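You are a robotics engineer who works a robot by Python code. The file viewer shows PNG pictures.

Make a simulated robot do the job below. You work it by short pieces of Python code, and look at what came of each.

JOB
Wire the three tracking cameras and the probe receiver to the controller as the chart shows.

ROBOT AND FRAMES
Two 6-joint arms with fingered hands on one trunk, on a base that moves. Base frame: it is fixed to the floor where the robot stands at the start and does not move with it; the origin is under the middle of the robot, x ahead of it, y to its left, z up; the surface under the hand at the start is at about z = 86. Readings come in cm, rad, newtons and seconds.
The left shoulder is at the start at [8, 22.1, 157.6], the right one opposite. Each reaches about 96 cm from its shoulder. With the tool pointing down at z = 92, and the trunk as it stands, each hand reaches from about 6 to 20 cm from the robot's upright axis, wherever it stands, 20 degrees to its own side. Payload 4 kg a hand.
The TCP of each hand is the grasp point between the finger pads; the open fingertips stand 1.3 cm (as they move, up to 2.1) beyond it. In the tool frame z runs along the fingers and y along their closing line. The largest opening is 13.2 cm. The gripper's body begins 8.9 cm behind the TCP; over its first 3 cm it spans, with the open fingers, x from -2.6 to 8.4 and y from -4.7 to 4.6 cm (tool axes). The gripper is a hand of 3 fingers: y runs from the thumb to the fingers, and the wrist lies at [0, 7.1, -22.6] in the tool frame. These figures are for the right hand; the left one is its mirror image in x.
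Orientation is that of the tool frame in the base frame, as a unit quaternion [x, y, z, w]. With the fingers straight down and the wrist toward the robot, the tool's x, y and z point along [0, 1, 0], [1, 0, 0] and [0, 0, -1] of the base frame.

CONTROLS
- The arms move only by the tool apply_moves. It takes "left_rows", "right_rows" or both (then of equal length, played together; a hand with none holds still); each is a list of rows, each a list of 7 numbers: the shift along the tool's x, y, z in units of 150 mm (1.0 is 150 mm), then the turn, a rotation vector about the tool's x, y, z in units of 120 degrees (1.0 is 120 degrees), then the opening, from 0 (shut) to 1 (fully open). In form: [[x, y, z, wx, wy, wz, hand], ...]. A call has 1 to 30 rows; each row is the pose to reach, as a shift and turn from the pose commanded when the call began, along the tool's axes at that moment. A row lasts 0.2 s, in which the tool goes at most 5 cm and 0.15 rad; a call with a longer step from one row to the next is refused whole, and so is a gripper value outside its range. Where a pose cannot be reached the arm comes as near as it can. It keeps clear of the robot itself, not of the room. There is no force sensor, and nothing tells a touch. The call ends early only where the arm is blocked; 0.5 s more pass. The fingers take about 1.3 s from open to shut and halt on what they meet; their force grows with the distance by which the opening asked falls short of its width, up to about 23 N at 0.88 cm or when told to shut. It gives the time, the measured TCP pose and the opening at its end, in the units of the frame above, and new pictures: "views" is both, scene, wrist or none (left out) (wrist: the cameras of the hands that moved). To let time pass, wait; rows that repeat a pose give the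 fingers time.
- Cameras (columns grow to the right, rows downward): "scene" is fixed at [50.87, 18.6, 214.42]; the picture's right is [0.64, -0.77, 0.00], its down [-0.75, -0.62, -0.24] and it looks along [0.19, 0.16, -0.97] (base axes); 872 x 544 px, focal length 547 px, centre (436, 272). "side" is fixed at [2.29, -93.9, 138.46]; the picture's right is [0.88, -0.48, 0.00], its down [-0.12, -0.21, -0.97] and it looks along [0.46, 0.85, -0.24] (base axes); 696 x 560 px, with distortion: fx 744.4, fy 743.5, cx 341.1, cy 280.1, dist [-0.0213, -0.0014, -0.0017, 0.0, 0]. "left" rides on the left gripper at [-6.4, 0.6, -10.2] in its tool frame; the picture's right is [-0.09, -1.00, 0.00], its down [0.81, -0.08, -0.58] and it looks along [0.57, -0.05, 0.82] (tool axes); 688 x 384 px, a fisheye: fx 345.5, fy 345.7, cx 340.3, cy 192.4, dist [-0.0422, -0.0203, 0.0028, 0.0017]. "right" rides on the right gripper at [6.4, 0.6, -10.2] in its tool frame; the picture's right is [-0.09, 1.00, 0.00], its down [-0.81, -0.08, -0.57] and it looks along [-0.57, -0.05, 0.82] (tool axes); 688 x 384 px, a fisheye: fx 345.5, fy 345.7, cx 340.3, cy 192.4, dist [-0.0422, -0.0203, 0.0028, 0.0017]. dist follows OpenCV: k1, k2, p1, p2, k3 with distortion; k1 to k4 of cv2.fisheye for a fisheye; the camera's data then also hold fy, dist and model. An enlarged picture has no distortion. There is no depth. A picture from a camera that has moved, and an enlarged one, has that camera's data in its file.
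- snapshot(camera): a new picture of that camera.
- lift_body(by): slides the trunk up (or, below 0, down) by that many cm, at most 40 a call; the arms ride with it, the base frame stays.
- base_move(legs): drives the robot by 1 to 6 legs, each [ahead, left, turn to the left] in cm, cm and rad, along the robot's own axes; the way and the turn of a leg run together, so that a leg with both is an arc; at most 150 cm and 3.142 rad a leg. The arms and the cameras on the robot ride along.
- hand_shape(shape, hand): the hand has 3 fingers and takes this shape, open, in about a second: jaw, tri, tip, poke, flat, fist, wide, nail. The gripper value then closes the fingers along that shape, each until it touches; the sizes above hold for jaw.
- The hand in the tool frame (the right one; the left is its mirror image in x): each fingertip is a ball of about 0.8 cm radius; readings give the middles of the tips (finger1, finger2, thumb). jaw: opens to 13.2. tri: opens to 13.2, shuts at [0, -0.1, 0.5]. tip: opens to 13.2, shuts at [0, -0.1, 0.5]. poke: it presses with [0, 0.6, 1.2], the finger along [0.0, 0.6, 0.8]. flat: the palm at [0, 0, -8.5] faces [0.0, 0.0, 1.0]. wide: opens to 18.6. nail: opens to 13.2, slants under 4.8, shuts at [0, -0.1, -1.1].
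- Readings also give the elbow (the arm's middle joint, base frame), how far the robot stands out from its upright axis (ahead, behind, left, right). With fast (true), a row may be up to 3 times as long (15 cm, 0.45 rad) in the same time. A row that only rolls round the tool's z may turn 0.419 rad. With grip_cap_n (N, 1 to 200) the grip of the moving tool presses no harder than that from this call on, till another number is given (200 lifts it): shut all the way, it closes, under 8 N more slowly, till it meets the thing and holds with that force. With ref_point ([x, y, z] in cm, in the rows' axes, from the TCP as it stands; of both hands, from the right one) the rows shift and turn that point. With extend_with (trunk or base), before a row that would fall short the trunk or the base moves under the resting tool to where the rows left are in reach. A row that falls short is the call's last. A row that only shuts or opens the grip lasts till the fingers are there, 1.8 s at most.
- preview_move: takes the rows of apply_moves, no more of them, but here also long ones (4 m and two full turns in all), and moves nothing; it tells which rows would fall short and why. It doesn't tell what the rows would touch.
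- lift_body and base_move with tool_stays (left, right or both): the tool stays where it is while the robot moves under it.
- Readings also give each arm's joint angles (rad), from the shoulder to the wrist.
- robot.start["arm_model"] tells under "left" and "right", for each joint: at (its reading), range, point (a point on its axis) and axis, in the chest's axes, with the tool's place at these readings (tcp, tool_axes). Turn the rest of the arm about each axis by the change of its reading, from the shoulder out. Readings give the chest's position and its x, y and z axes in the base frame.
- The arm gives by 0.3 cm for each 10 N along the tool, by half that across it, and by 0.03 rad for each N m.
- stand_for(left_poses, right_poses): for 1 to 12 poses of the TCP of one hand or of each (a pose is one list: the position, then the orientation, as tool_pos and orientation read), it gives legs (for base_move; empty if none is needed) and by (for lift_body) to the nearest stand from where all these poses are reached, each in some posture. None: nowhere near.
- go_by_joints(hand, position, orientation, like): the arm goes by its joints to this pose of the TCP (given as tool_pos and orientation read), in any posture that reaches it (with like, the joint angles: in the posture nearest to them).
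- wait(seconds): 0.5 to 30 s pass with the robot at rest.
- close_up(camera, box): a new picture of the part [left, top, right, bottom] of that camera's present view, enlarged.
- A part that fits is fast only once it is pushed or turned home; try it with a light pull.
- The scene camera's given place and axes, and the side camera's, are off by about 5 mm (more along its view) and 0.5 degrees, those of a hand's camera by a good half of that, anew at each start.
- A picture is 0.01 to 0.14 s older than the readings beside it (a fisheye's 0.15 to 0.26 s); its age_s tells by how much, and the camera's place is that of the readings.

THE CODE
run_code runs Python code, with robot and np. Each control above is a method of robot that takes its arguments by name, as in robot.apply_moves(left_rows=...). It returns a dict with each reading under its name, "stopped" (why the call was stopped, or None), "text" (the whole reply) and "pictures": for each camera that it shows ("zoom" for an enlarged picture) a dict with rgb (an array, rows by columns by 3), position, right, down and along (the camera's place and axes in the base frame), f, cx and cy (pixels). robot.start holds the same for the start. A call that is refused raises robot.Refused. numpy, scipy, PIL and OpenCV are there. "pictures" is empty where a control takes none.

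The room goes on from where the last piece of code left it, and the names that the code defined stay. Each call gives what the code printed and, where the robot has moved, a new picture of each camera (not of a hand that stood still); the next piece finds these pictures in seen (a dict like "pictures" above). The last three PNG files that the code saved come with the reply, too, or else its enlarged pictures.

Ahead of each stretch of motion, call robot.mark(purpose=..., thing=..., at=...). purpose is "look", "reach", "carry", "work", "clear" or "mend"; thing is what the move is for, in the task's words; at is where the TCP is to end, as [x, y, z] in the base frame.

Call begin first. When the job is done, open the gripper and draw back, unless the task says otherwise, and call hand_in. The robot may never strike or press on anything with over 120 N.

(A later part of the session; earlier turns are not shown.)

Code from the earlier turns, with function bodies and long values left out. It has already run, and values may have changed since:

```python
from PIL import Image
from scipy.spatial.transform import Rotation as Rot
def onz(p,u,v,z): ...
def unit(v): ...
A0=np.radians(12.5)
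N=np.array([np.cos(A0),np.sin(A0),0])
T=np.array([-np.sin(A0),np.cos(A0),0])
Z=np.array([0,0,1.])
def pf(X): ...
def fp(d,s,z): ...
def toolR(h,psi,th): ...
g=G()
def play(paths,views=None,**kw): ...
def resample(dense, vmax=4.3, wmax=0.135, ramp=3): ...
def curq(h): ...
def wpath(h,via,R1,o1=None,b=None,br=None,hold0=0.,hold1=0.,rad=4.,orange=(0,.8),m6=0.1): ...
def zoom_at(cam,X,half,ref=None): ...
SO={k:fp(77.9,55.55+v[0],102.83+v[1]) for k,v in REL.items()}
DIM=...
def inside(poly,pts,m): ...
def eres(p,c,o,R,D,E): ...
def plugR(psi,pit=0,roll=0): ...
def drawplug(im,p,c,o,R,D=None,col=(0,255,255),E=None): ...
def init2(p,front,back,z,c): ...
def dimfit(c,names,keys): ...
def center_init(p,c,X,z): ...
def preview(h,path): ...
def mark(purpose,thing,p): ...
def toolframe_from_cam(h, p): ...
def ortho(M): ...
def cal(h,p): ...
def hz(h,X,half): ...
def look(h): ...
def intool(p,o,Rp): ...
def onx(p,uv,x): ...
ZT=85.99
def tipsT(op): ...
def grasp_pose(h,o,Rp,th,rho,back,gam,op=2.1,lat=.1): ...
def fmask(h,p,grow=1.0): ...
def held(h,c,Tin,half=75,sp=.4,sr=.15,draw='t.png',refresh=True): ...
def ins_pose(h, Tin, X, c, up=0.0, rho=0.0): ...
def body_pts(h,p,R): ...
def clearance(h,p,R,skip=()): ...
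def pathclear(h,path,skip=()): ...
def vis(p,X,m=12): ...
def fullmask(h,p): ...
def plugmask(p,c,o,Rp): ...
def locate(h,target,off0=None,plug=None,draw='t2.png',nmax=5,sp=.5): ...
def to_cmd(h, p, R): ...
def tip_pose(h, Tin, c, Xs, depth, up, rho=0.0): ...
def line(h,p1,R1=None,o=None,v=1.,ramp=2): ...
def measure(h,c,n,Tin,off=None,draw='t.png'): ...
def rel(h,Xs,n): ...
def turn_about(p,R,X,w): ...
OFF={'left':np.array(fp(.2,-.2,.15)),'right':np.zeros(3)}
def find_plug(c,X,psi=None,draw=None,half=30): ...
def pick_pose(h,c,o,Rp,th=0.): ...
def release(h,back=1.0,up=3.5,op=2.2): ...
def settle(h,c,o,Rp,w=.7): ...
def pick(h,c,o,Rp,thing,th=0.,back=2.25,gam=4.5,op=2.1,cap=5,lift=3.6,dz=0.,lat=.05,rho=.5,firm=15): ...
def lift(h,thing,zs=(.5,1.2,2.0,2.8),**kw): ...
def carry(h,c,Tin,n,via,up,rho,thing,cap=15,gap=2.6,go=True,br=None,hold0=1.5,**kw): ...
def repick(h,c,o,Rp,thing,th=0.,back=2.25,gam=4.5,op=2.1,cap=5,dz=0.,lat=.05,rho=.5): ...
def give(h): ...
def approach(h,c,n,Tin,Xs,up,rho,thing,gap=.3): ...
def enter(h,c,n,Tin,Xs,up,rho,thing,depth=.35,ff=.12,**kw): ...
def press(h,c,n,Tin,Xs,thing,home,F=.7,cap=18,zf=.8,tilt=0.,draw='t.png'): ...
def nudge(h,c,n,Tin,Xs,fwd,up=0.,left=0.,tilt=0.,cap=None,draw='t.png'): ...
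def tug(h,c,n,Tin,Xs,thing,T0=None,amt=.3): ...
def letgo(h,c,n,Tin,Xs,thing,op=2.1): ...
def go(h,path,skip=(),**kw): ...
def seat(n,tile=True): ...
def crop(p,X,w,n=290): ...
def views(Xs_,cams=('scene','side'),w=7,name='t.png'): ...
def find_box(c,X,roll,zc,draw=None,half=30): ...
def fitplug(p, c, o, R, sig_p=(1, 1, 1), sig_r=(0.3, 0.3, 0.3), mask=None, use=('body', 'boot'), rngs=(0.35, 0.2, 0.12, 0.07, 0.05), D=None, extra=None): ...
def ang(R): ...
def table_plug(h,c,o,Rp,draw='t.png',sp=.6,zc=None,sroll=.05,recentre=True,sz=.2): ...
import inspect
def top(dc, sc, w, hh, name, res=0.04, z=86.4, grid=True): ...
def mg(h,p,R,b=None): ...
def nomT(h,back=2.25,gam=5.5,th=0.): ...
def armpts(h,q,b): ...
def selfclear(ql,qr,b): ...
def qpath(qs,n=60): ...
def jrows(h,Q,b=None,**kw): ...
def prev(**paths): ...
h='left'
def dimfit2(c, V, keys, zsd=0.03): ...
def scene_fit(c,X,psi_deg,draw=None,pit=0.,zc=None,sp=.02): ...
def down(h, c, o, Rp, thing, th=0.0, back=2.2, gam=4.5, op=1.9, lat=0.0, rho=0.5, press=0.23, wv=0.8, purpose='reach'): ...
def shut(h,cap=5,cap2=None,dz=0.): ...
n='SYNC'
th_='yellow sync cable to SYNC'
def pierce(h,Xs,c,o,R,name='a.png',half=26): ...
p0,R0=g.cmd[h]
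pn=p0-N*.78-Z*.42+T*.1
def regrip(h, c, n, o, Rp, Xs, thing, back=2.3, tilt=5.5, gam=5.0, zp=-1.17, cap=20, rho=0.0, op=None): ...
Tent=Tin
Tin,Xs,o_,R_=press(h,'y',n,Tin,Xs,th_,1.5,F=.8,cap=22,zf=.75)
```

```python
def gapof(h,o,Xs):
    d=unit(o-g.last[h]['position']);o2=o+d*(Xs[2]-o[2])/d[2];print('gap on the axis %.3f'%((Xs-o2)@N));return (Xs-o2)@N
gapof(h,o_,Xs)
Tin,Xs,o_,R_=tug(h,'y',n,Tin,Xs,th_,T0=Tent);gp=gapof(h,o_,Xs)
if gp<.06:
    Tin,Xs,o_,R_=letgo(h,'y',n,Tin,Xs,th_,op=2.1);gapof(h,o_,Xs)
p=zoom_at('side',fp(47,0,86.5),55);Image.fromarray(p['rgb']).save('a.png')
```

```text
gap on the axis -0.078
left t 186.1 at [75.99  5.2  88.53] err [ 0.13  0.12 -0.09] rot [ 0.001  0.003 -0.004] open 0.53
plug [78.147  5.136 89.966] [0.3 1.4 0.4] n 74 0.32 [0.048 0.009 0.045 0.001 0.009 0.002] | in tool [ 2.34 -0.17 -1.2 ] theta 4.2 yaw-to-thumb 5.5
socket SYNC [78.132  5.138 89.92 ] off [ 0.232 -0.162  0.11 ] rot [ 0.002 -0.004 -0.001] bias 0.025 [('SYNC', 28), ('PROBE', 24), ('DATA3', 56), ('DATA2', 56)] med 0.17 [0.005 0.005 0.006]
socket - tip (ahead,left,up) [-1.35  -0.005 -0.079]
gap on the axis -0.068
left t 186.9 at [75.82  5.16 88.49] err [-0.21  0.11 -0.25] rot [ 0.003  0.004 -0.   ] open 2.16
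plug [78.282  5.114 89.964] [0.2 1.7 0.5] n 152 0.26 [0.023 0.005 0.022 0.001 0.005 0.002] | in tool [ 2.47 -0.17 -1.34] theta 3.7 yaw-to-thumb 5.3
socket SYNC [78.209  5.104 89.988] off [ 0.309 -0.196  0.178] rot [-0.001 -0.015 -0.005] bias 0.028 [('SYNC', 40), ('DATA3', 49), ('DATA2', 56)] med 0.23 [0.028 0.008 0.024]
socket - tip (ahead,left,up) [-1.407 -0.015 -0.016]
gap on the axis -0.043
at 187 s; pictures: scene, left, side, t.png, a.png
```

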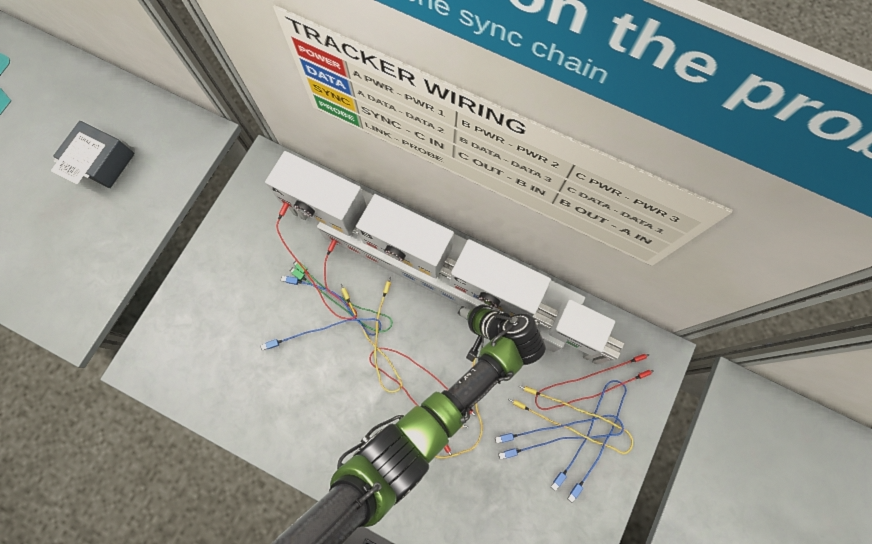

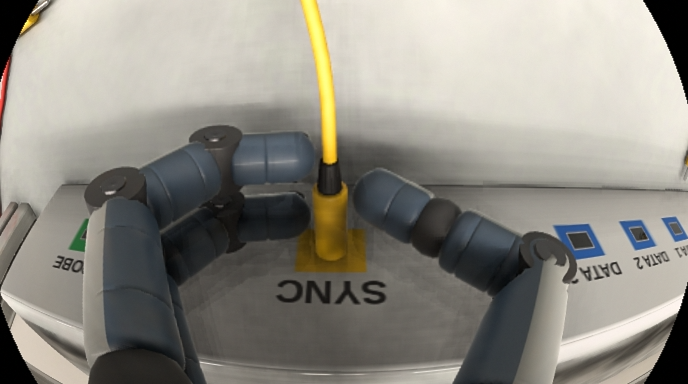

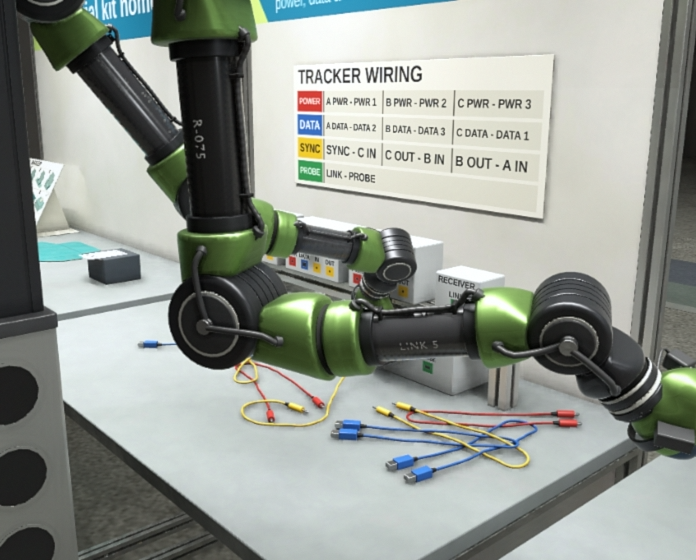

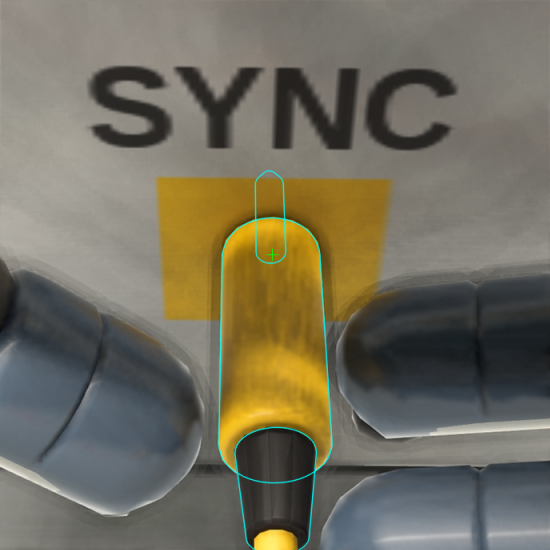

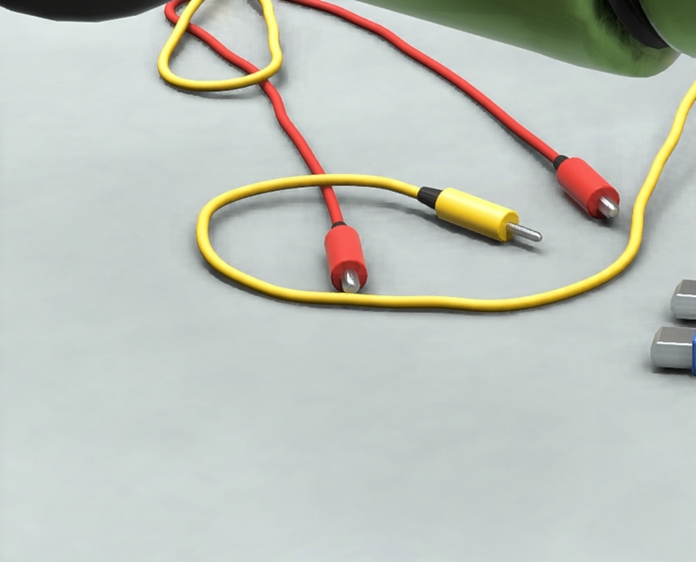

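```python
def side_fit(c,X,psi_deg,pit=0.,draw=None):
    p=zoom_at('side',X,20);Xc=center_init(p,c,X,ZT+DIM[c]['h']-.13);R=plugR(A0+np.radians(psi_deg),np.radians(pit))
    o,R,inf=fitplug(p,c,Xc+R[:,0]*1.4,R,sig_p=(.7,.7,.05),sig_r=(.01,.05,.3))
    if draw: Image.fromarray(drawplug(p['rgb'].copy(),p,c,o,R)).save(draw)
    o=o+fp(.38,0.03,.13);print('side plug',pf(o).round(2),ang(R),inf['n'],inf['med']);return o,R
X=onz(p,478,215,86.5);oP,RP=side_fit('y',X,-65,-3)
print(pf(onz(p,345,255,86.5)).round(1),pf(onz(p,585,185,86.5)).round(1),pf(onz(p,325,185,86.2)).round(1))
def leave(h,up=3.,back=2.5):
    p0,R0=g.cmd[h];return [p0+Z*1.8-N*.3,p0+Z*up-N*back]
pg,Rg=pick_pose(h,'y',oP,plugR(np.arctan2(RP[1,0],RP[0,0])));ph=pg+Z*2.1
path=resample(wpath(h,leave(h)+[fp(62,4,93),ph+Z*2.5,ph],Rg,1.9/13.2,hold0=4,hold1=1.5,rad=3,orange=(.3,.9)))
mark('reach','yellow sync cable plug',ph);go(h,path,skip=('SYNC',))
oP,RP=table_plug(h,'y',oP,RP)
```

```text
side plug [54.12  0.21 86.46] [-77.3  -2.8  -0.6] 118 0.11
[48.1  1.7 86.5] [57.6  0.9 86.5] [51.3  7.3 86.2]
left 14 rows; min margin 0.39 jump 0.18 q end [-0.58 -0.24  0.    1.74 -0.52 -1.02 -2.25] tilt max 6 zmin 87.9
{'dev': 0.37, 'lens': 0.47, 'plugs': 34.39, 'table': 2.15}
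left t 190.3 at [53.43  2.48 87.94] err [-0.19  0.12  0.06] rot [ 0.001  0.004 -0.002] open 2.0
table plug [53.91 -0.16 86.28] [-77.8  -2.   -0.6] 166 0.18 in tool [ 2.57 -0.1   1.69] tool-cmd [-0.17  0.02  0.08]
at 190 s; pictures: scene, left, side, t.png
```

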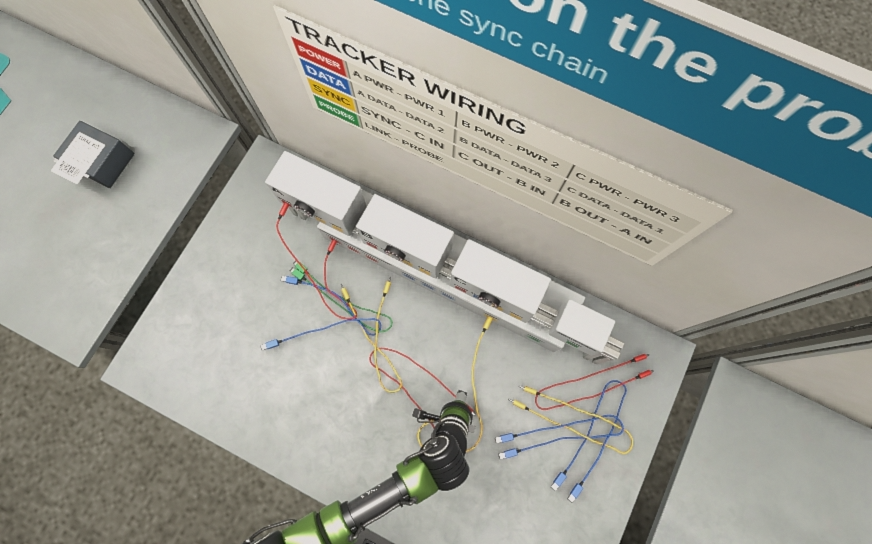

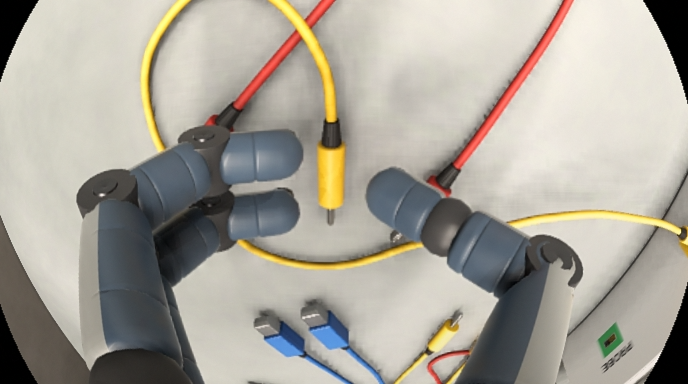

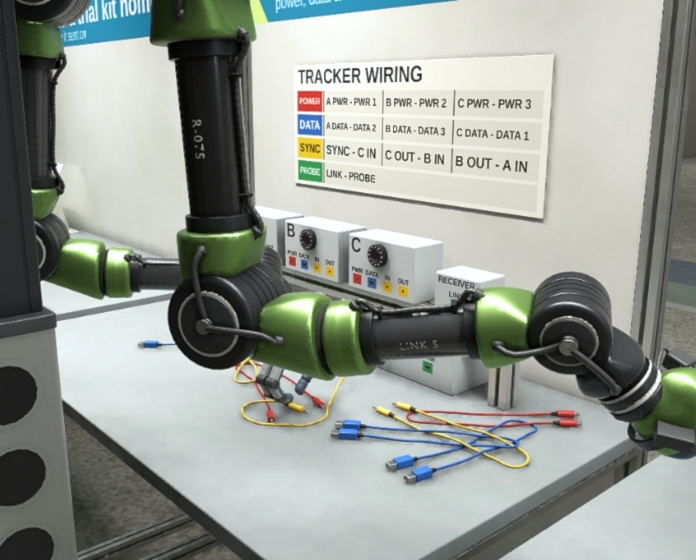

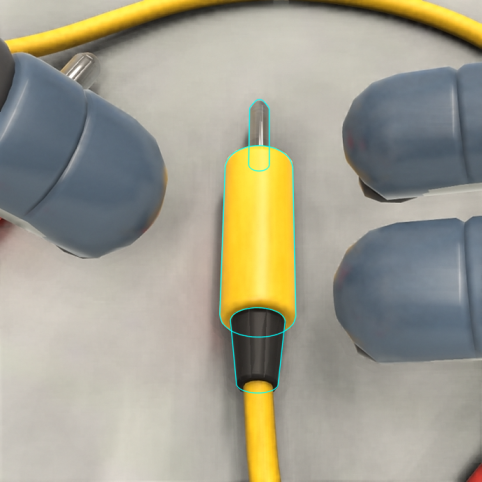

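```python
th_='yellow sync cable to C IN'
Tin=down(h,'y',oP,RP,'yellow sync cable plug',th=-.5,back=2.22,op=1.7,lat=.08,press=.08)
T1,pz,o_,R_=held(h,'y',Tin,draw=None,refresh=False)
shut(h,5,14)
lift(h,th_)
Tin,pz,o_,R_=held(h,'y',T1)
```

```text
contact by eye 85.46 by command 85.79
left t 191.6 at [53.65  1.98 85.7 ] err [ 0.03 -0.05  0.26] rot [-0.006 -0.004 -0.001] open 1.81
tips pushed up by [0.01 0.13 0.03] [[-1.27, 1.7, -1.08], [1.15, 1.58, -1.09], [0.0, -1.75, -1.28]]
plug [54.111  0.201 86.517] [-72.9  -1.8  -0.5] n 165 0.21 [0.008 0.018 0.025 0.001 0.006 0.002] | in tool [ 1.92 -0.31 -0.86] theta 1.7 yaw-to-thumb 9.4
left t 192.6 at [53.67  2.   85.62] err [ 0.05 -0.04  0.18] rot [-0.006 -0.004 -0.003] open 0.82
[[-1.21, 1.19, -1.13], [1.16, 1.0, -1.08], [-0.05, -1.32, -1.28]]
left t 193.1 at [53.67  2.   85.65] err [ 0.05 -0.04  0.21] rot [-0.004 -0.002 -0.003] open 0.86
[[-1.21, 1.11, -1.16], [1.15, 0.94, -1.2], [-0.01, -1.24, -1.36]]
left t 194.5 at [53.52  2.17 88.19] err [-0.1   0.13 -0.05] rot [ 0.002  0.003 -0.001] open 0.69
[[-1.18, 1.1, -1.05], [1.17, 0.83, -1.15], [-0.07, -1.14, -1.41]]
plug [54.107  0.335 88.977] [-74.7  -2.4  -0.9] n 80 0.23 [0.013 0.029 0.041 0.001 0.008 0.002] | in tool [ 1.89 -0.31 -0.9 ] theta 1.9 yaw-to-thumb 7.7
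at 195 s; pictures: scene, left, side, t.png
```

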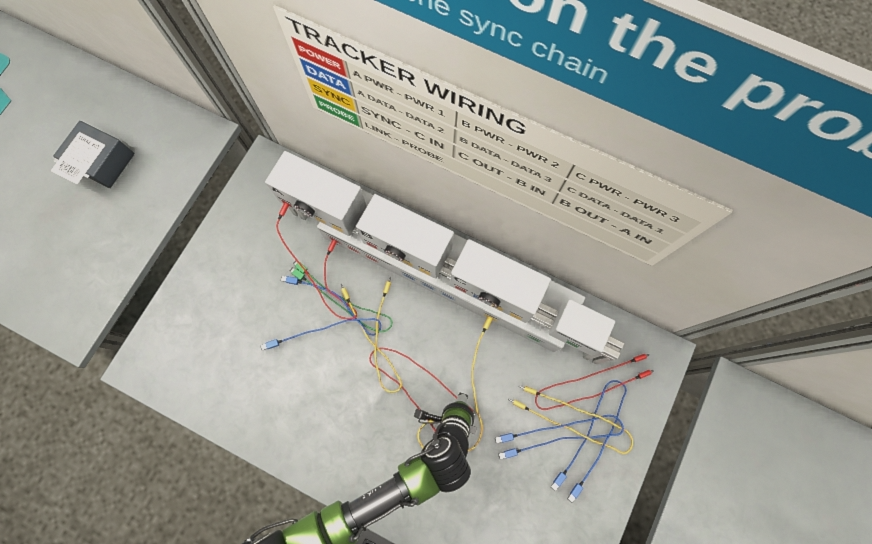

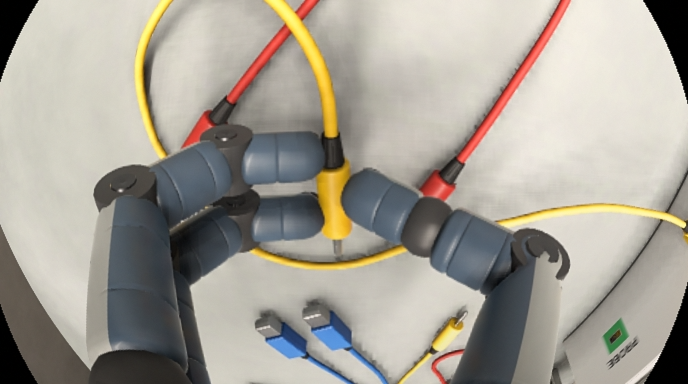

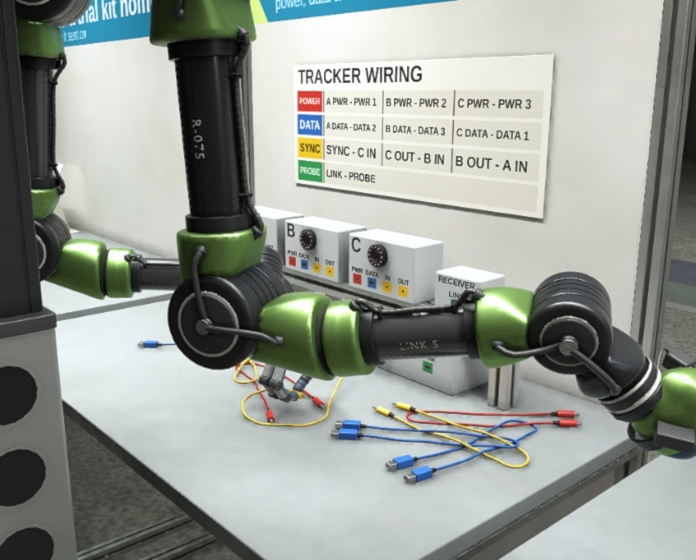

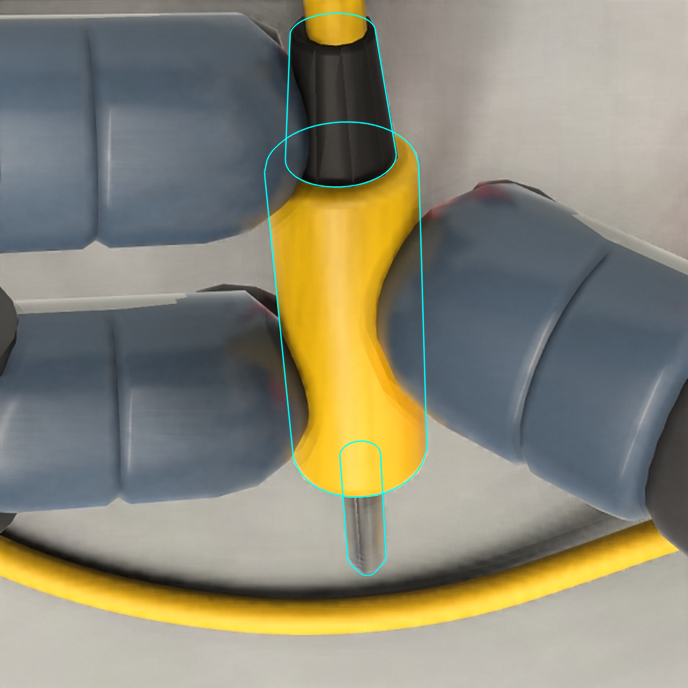

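```python
n='CIN'
res=carry(h,'y',Tin,n,[fp(53,3,94),fp(55,5,101),fp(63,7,103)],3.,0,th_,cap=14,hold0=1.,vmax=3.)
if res is None:
    Tin,Xs,o_,R_=measure(h,'y',n,Tin,OFF[h])
    for rho in(0,8,15):
        print(rho,[(up,{k:v for k,v in clearance(h,*tip_pose(h,Tin,'y',SO[n],.75,np.radians(up),np.radians(rho))).items() if k in('dev','lens')}) for up in(2,4,6)],mg(h,*tip_pose(h,Tin,'y',Xs,2.1,np.radians(4),np.radians(rho))))
```

```text
left 13 rows; min margin 0.11 jump 0.14 q end [-0.39  0.35  0.    1.46 -0.74 -1.85 -1.48] tilt max 5 zmin 89.2
{'dev': 3.76, 'lens': 2.89, 'plugs': 12.01, 'table': 3.47}
margin at full depth [0.23, 0.23]
left t 197.7 at [ 72.38   4.99 101.66] err [ 0.04  0.1  -0.19] rot [0.003 0.011 0.003] open 0.69
[[-1.18, 1.1, -1.05], [1.24, 0.94, -1.23], [-0.07, -1.14, -1.41]]
plug [ 74.052   5.063 102.661] [-0.   2.6 -0.3] n 84 0.23 [0.034 0.006 0.037 0.001 0.008 0.003] | in tool [ 1.91 -0.32 -0.88] theta 1.8 yaw-to-thumb 7.6
socket CIN [ 78.16    5.038 102.992] off [ 0.26  -0.112  0.162] rot [ 0.001 -0.005 -0.   ] bias 0.011 [('CIN', 56), ('CDATA', 40), ('COUT', 50), ('BOUT', 56)] med 0.14 [0.009 0.002 0.006]
socket - tip (ahead,left,up) [ 2.774 -0.025  0.27 ]
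0 [(2, {'dev': 0.65, 'lens': 0.13}), (4, {'dev': 0.65, 'lens': 0.35}), (6, {'dev': 0.65, 'lens': 0.51})] [0.24, 0.24]
8 [(2, {'dev': 0.5, 'lens': 0.04}), (4, {'dev': 0.67, 'lens': 0.17}), (6, {'dev': 0.67, 'lens': 0.34})] [0.26, 0.26]
15 [(2, {'dev': 0.31, 'lens': 0.06}), (4, {'dev': 0.6, 'lens': 0.19}), (6, {'dev': 0.69, 'lens': 0.35})] [0.29, 0.19]
at 198 s; pictures: scene, left, side, t.png
```

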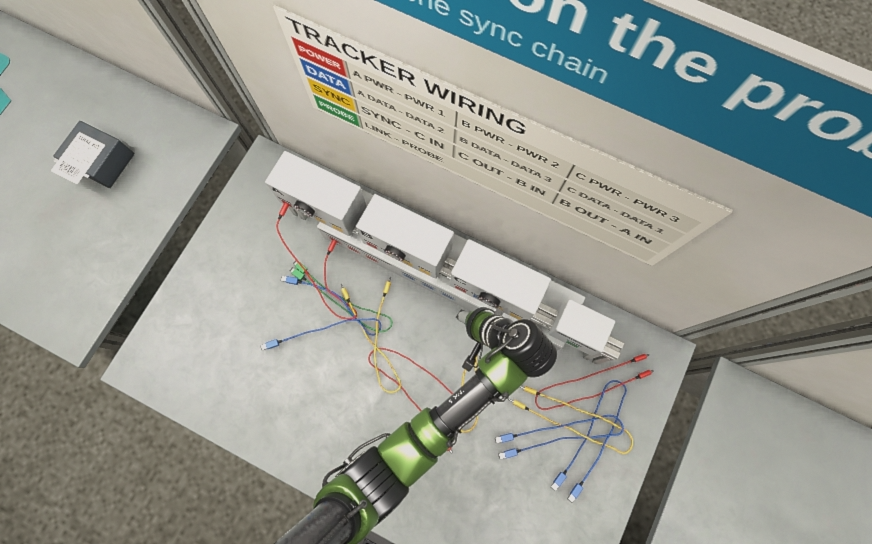

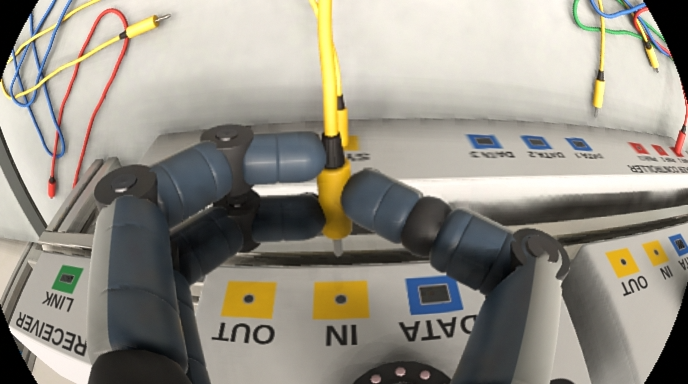

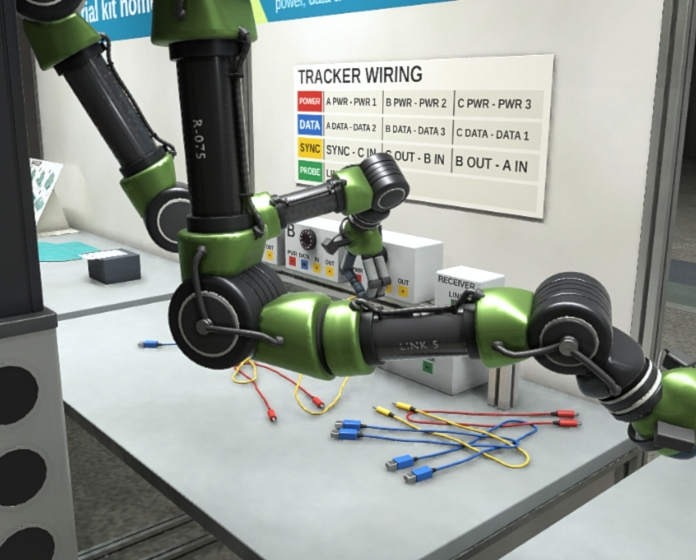

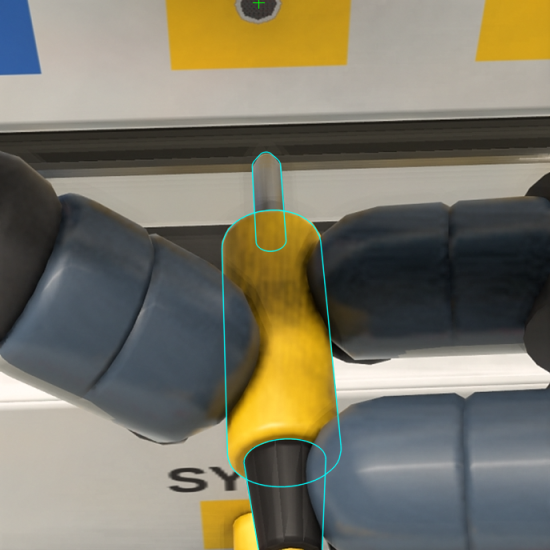

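```python
Tin,Xs,o_,R_=approach(h,'y',n,Tin,Xs,3.5,0,th_)
pierce(h,Xs,'y',o_,R_)
```

```text
left t 198.9 at [ 74.93   4.99 101.85] err [ 0.1   0.13 -0.22] rot [-0.     0.005  0.002] open 0.69
plug [ 76.704   5.094 102.951] [-0.   3.5 -0.6] n 85 0.22 [0.033 0.006 0.035 0.001 0.008 0.002] | in tool [ 1.9  -0.32 -0.89] theta 1.9 yaw-to-thumb 7.7
socket CIN [ 78.531   5.11  103.047] off [ 0.631 -0.04   0.217] rot [ 0.    -0.003 -0.001] bias 0.010 [('CIN', 53), ('CDATA', 7), ('COUT', 17), ('BOUT', 56)] med 0.12 [0.013 0.003 0.01 ]
socket - tip (ahead,left,up) [0.495 0.017 0.015]
at 199 s; pictures: scene, left, side, t.png, a.png
```

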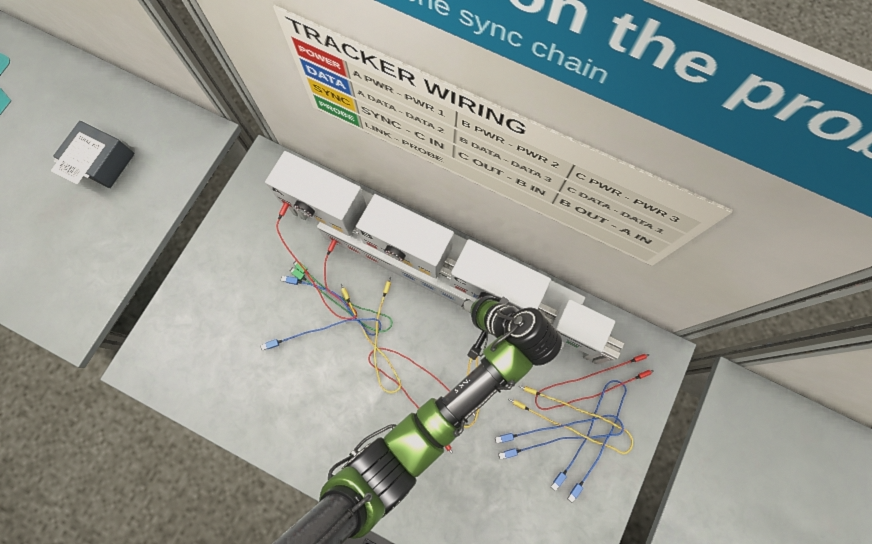

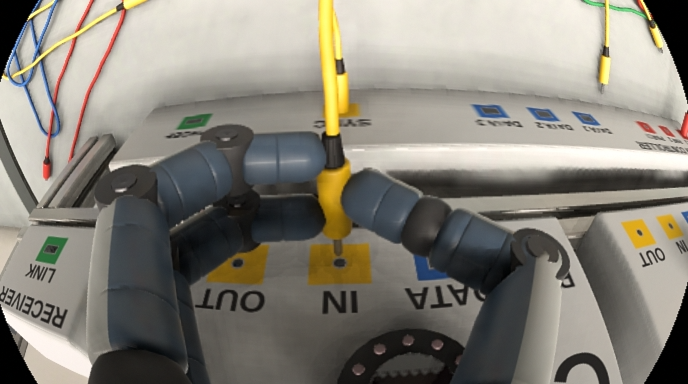

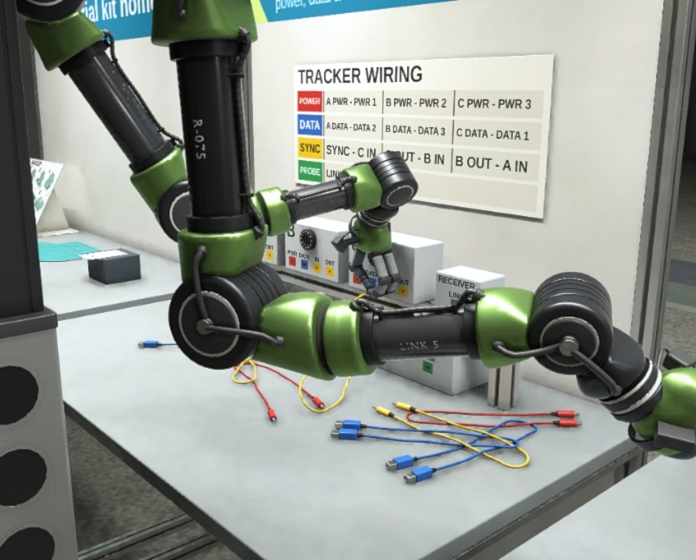

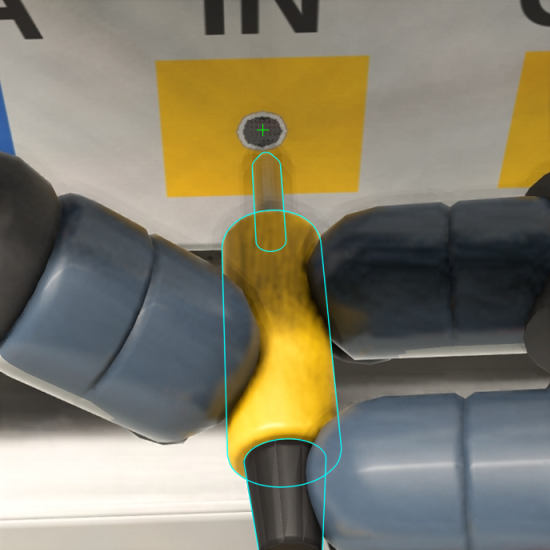

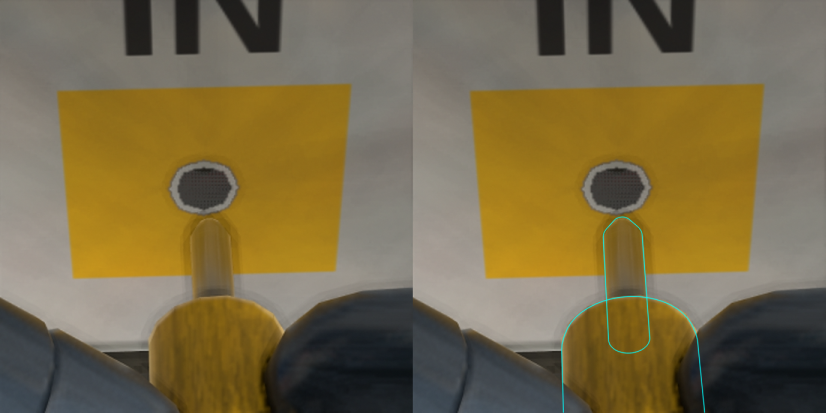

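```python
def insert(h,c,n,Tin,Xs,up,rho,thing,depth=.95,F=.55,cap=20,zf=.8,tilt=0.,aim=(0,0),rise=None,d0=.1):
    gv,cp=give(h);gv=N+(gv-N)*zf;up_=np.radians(up);rho_=np.radians(rho);Xa=Xs+T*aim[0]+Z*aim[1]
    t,Rt=g.last[h]['_tool'];gap=(Xs-(t+Rt@(Tin[0]+Tin[1][:,0]*DIM[c]['pl'])))@N
    if rise is None: rise=max(0,np.tan(up_)-np.tan(np.radians(2)))*(Tin[0][0]*(1 if h=='left' else -1)+DIM[c]['pl'])*.7
    ds=[-max(.12,gap-.2),-.05,.15]+list(np.arange(.33,depth-.05,.2))+[depth,depth];rows=[]
    for i,d in enumerate(ds):
        p,R=to_cmd(h,*tip_pose(h,Tin,c,Xa,d,up_,rho_));f=np.clip((d-d0)/.5,0,1)*(.9 if i<len(ds)-1 else 1);k=np.clip((d-.25)/(.75),0,1)
        p,R=turn_about(p,R,p+R@np.array([0,0,-1.]),-T*np.radians(tilt)*k);p=p+Z*rise*k
        rows.append((p+gv*cp/6370*F*f,R,0.))
    g.free=p.copy(),depth;mark('work',thing,p)
    play({h:rows},grip_cap_n=cap);print(g.r[h+'_fingertips'])
    out=measure(h,c,n,Tin,Xs-SO[n]);gapof(h,out[2],out[1]);return out
Tent=Tin
Tin,Xs,o_,R_=insert(h,'y',n,Tin,Xs,3.5,0,th_,depth=1.0,F=.5,cap=18,tilt=1.,aim=(0,.02))
pierce(h,Xs,'y',o_,R_)
```

```text
left t 201.0 at [ 76.03   4.95 102.04] err [-0.59  0.09 -0.33] rot [-0.001  0.009 -0.   ] open 0.62
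[[-1.3, 0.97, -1.16], [1.24, 0.94, -1.23], [0.0, -1.08, -1.31]]
plug [ 77.855   5.129 102.89 ] [-0.   1.8 -0.4] n 78 0.23 [0.037 0.007 0.039 0.001 0.009 0.003] | in tool [ 1.81 -0.32 -0.74] theta 4.4 yaw-to-thumb 7.6
socket CIN [ 78.208   5.114 102.903] off [ 0.308 -0.036  0.073] rot [ 0.001 -0.002 -0.002] bias 0.007 [('CIN', 23), ('CPWR', 43), ('BOUT', 56)] med 0.12 [0.017 0.006 0.015]
socket - tip (ahead,left,up) [-0.981 -0.015 -0.029]
gap on the axis 0.367
at 201 s; pictures: scene, left, side, t.png, a.png
```

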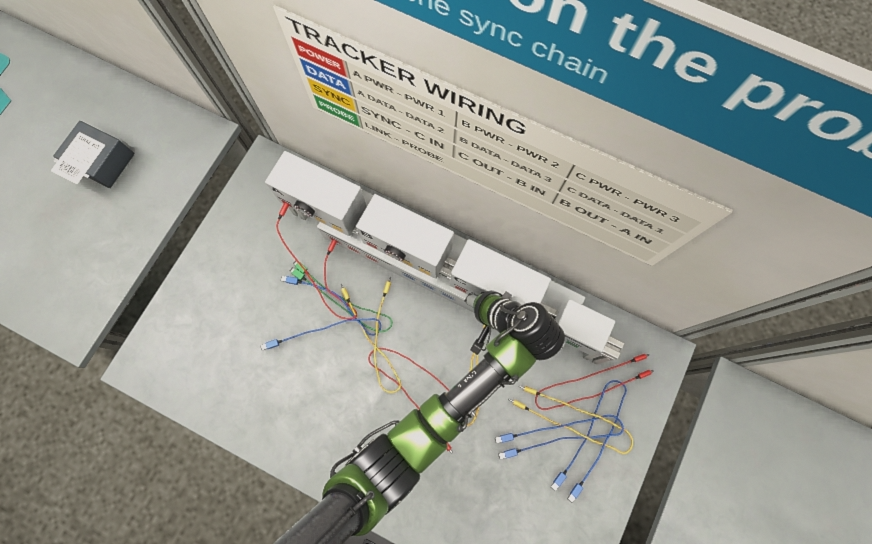

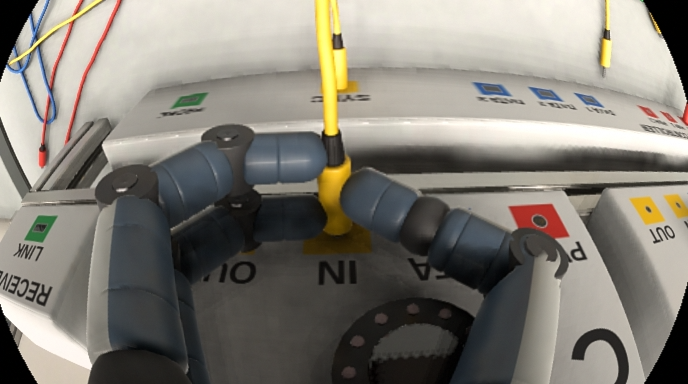

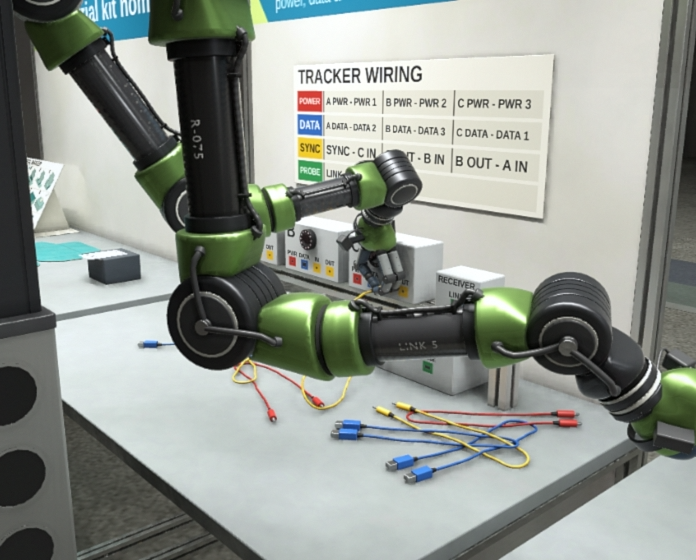

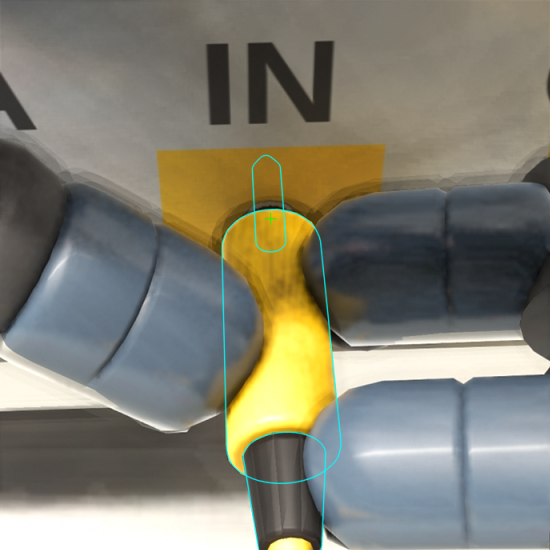

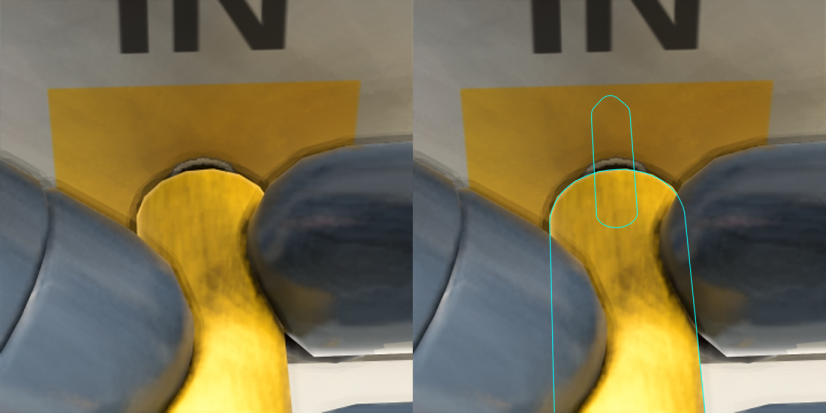

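```python
src=inspect.getsource(insert).replace("g.free=p.copy(),depth;","g.Xc=Xs+g.cmd[h][0]-t;g.free=p.copy(),depth;");exec(src)
rise=max(0,np.tan(np.radians(3.5))-np.tan(np.radians(2)))*3.23*.7
g.Xc=g.free[0]+g.cmd[h][1]@(Tent[0]+Tent[1][:,0]*DIM['y']['pl'])-N*1.0-Z*(rise+.02+.056);print(pf(g.Xc))
def unloaded(h,Xs):
    # the command that holds the tool where it is now, with no load
    t,Rt=g.last[h]['_tool'];return g.Xc+(t-Xs)
def regrip2(h,c,n,o,Rp,Xs,thing,back=2.32,tilt=6.,gam=5.,zp=-1.17,cap=22,rho=0.,op=1.9,yp=-.1):
    sg=1 if h=='left' else -1;p0,R0=g.cmd[h];pn=unloaded(h,Xs);gp=gapof(h,o,Xs)
    R=Rot.from_rotvec(-N*np.radians(rho)).as_matrix()@toolR(h,A0-sg*np.radians(gam),np.radians(tilt))
    C=g.Xc-N*(gp+back)-Z*.05;p1=C-R@np.array([0,yp,zp]);op=op/13.2
    print('unload',pf(pn-p0).round(2),'shift',pf(p1-pn).round(2));mark('work',thing,p1)
    Rm=R0@Rot.from_rotvec(Rot.from_matrix(R0.T@R).as_rotvec()/2).as_matrix()
    play({h:[((p0+pn)/2,R0,0.),(pn,R0,0.),(pn,R0,op),((pn+p1)/2,Rm,op),(p1,R,op),(p1,R,0.)]},grip_cap_n=cap);print(g.r[h+'_fingertips'])
    Tn=(R.T@(g.Xc-N*gp-p1),R.T@plugR(A0,.02));out=measure(h,c,n,Tn,Xs-SO[n]);gp=gapof(h,out[2],out[1])
    g.free=p1.copy(),DIM[c]['pl']-gp;return out
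Tin,Xs,o_,R_=regrip2(h,'y',n,o_,R_,Xs,th_,tilt=6.5)
Tent=Tin
if abs(Tin[0][0]-2.32)<.25 and abs(Tin[0][2]+1.0)<.3:
    Tin,Xs,o_,R_=press(h,'y',n,Tin,Xs,th_,1.5,F=.8,cap=22,zf=.75);gapof(h,o_,Xs)
```

```text
[ 78.473   4.95  103.252]
gap on the axis 0.367
unload [-0.25  0.03 -0.06] shift [-0.46 -0.05 -0.27]
left t 204.5 at [ 75.96   4.97 101.79] err [ 0.05  0.13 -0.25] rot [0.001 0.005 0.003] open 0.62
[[-1.19, 0.93, -1.18], [1.23, 0.97, -1.13], [0.0, -1.08, -1.31]]
plug [ 77.869   4.991 103.085] [ 0.7 -0.   0.1] n 64 0.31 [0.045 0.009 0.044 0.001 0.008 0.003] | in tool [ 2.09 -0.25 -1.04] theta 6.3 yaw-to-thumb 5.6
socket CIN [ 78.215   4.994 103.052] off [ 0.315 -0.156  0.222] rot [-0.002 -0.001 -0.002] bias 0.008 [('CIN', 33), ('CPWR', 25), ('BOUT', 56)] med 0.12 [0.024 0.006 0.021]
socket - tip (ahead,left,up) [-0.989 -0.012 -0.032]
gap on the axis 0.309
left t 205.8 at [ 76.28   4.95 101.84] err [-0.56  0.14 -0.52] rot [0.004 0.009 0.004] open 0.57
[[-1.25, 1.03, -1.1], [1.23, 0.97, -1.13], [0.0, -1.17, -1.41]]
plug [ 78.101   5.004 103.144] [ 1.2 -1.7  0.1] n 78 0.32 [0.04  0.009 0.039 0.001 0.007 0.002] | in tool [ 1.99 -0.23 -1.02] theta 7.9 yaw-to-thumb 6.1
socket CIN [ 78.156   5.01  103.081] off [ 0.256 -0.14   0.251] rot [-0.002 -0.002 -0.002] bias 0.006 [('CIN', 23), ('CPWR', 36), ('BOUT', 56)] med 0.15 [0.018 0.006 0.017]
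socket - tip (ahead,left,up) [-1.279 -0.022 -0.023]
gap on the axis -0.016
at 206 s; pictures: scene, side, t.png
```

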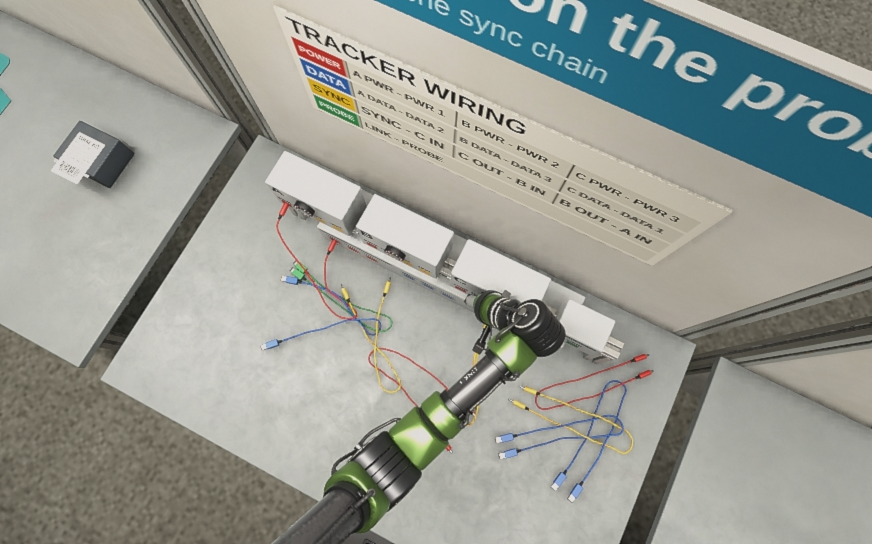

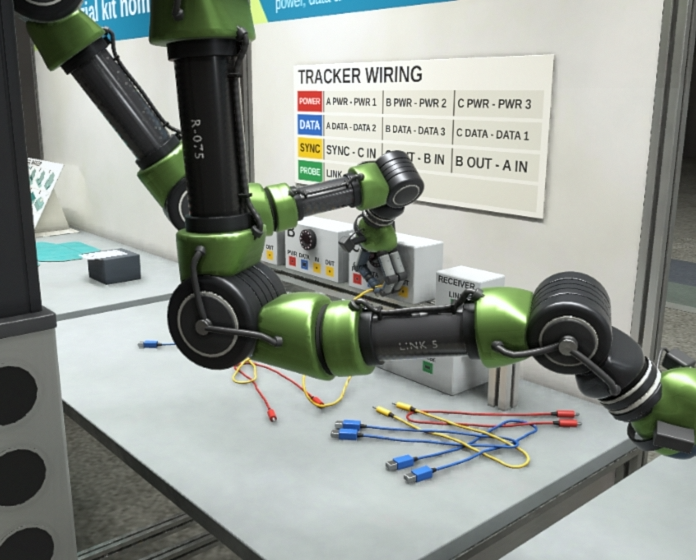

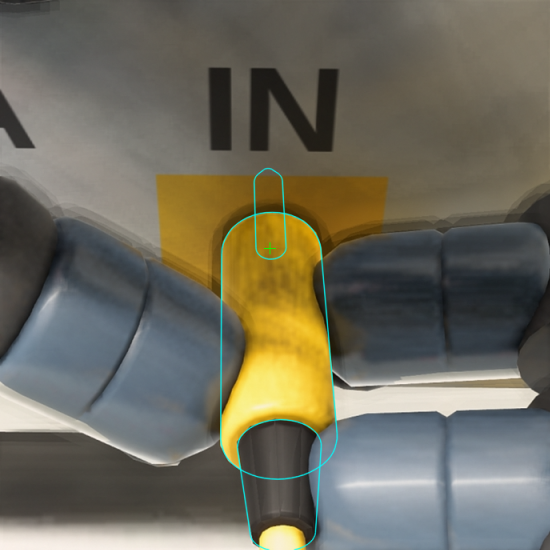

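```python
Tin,Xs,o_,R_=nudge(h,'y',n,Tin,Xs,.25,up=.05);gapof(h,o_,Xs)
Tin,Xs,o_,R_=tug(h,'y',n,Tin,Xs,th_,T0=Tent);gp=gapof(h,o_,Xs)
if gp<.05:
    Tin,Xs,o_,R_=letgo(h,'y',n,Tin,Xs,th_,op=2.1);gapof(h,o_,Xs)
top(63,34,50,34,'a.png',res=.04)
```

```text
left t 206.6 at [ 76.33   4.96 101.86] err [-0.76  0.15 -0.55] rot [0.003 0.007 0.004] open 0.57
[[-1.25, 1.03, -1.1], [1.23, 0.97, -1.13], [0.0, -1.17, -1.41]]
plug [ 78.132   5.014 103.16 ] [ 1.3 -1.8  0.1] n 77 0.38 [0.04  0.009 0.04  0.001 0.007 0.003] | in tool [ 1.99 -0.23 -1.01] theta 8.0 yaw-to-thumb 6.1
socket CIN [ 78.109   5.021 103.1  ] off [ 0.209 -0.129  0.27 ] rot [-0.001 -0.002 -0.003] bias 0.006 [('CIN', 21), ('CPWR', 37), ('BOUT', 56)] med 0.13 [0.017 0.006 0.016]
socket - tip (ahead,left,up) [-1.357 -0.022 -0.017]
gap on the axis -0.090
left t 207.5 at [ 76.26   4.96 101.71] err [ 0.09  0.11 -0.2 ] rot [ 0.    -0.001  0.003] open 0.57
plug [ 78.309   4.959 102.992] [ 1.1 -0.5  0.1] n 83 0.31 [0.039 0.008 0.038 0.001 0.007 0.002] | in tool [ 2.06 -0.21 -1.06] theta 6.9 yaw-to-thumb 6.0
socket CIN [ 78.266   4.964 102.963] off [ 0.366 -0.186  0.133] rot [-0.001 -0.001 -0.002] bias 0.006 [('CIN', 23), ('CPWR', 35), ('BOUT', 56)] med 0.11 [0.018 0.006 0.017]
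socket - tip (ahead,left,up) [-1.377 -0.021 -0.017]
gap on the axis -0.076
left t 208.4 at [ 76.24   4.8  101.74] err [-0.05 -0.04 -0.26] rot [0.003 0.005 0.002] open 2.15
plug [ 78.185   4.981 103.091] [0.8 0.7 0.2] n 148 0.33 [0.025 0.005 0.024 0.001 0.006 0.002] | in tool [ 2.14 -0.24 -1.08] theta 5.5 yaw-to-thumb 5.7
socket CIN [ 78.152   4.989 103.071] off [ 0.252 -0.161  0.241] rot [ 0.001 -0.002 -0.002] bias 0.008 [('CIN', 35), ('COUT', 6), ('CPWR', 26), ('BOUT', 56)] med 0.15 [0.022 0.005 0.019]
socket - tip (ahead,left,up) [-1.368 -0.012 -0.037]
gap on the axis -0.056
at 208 s; pictures: scene, left, side, t.png, a.png
```

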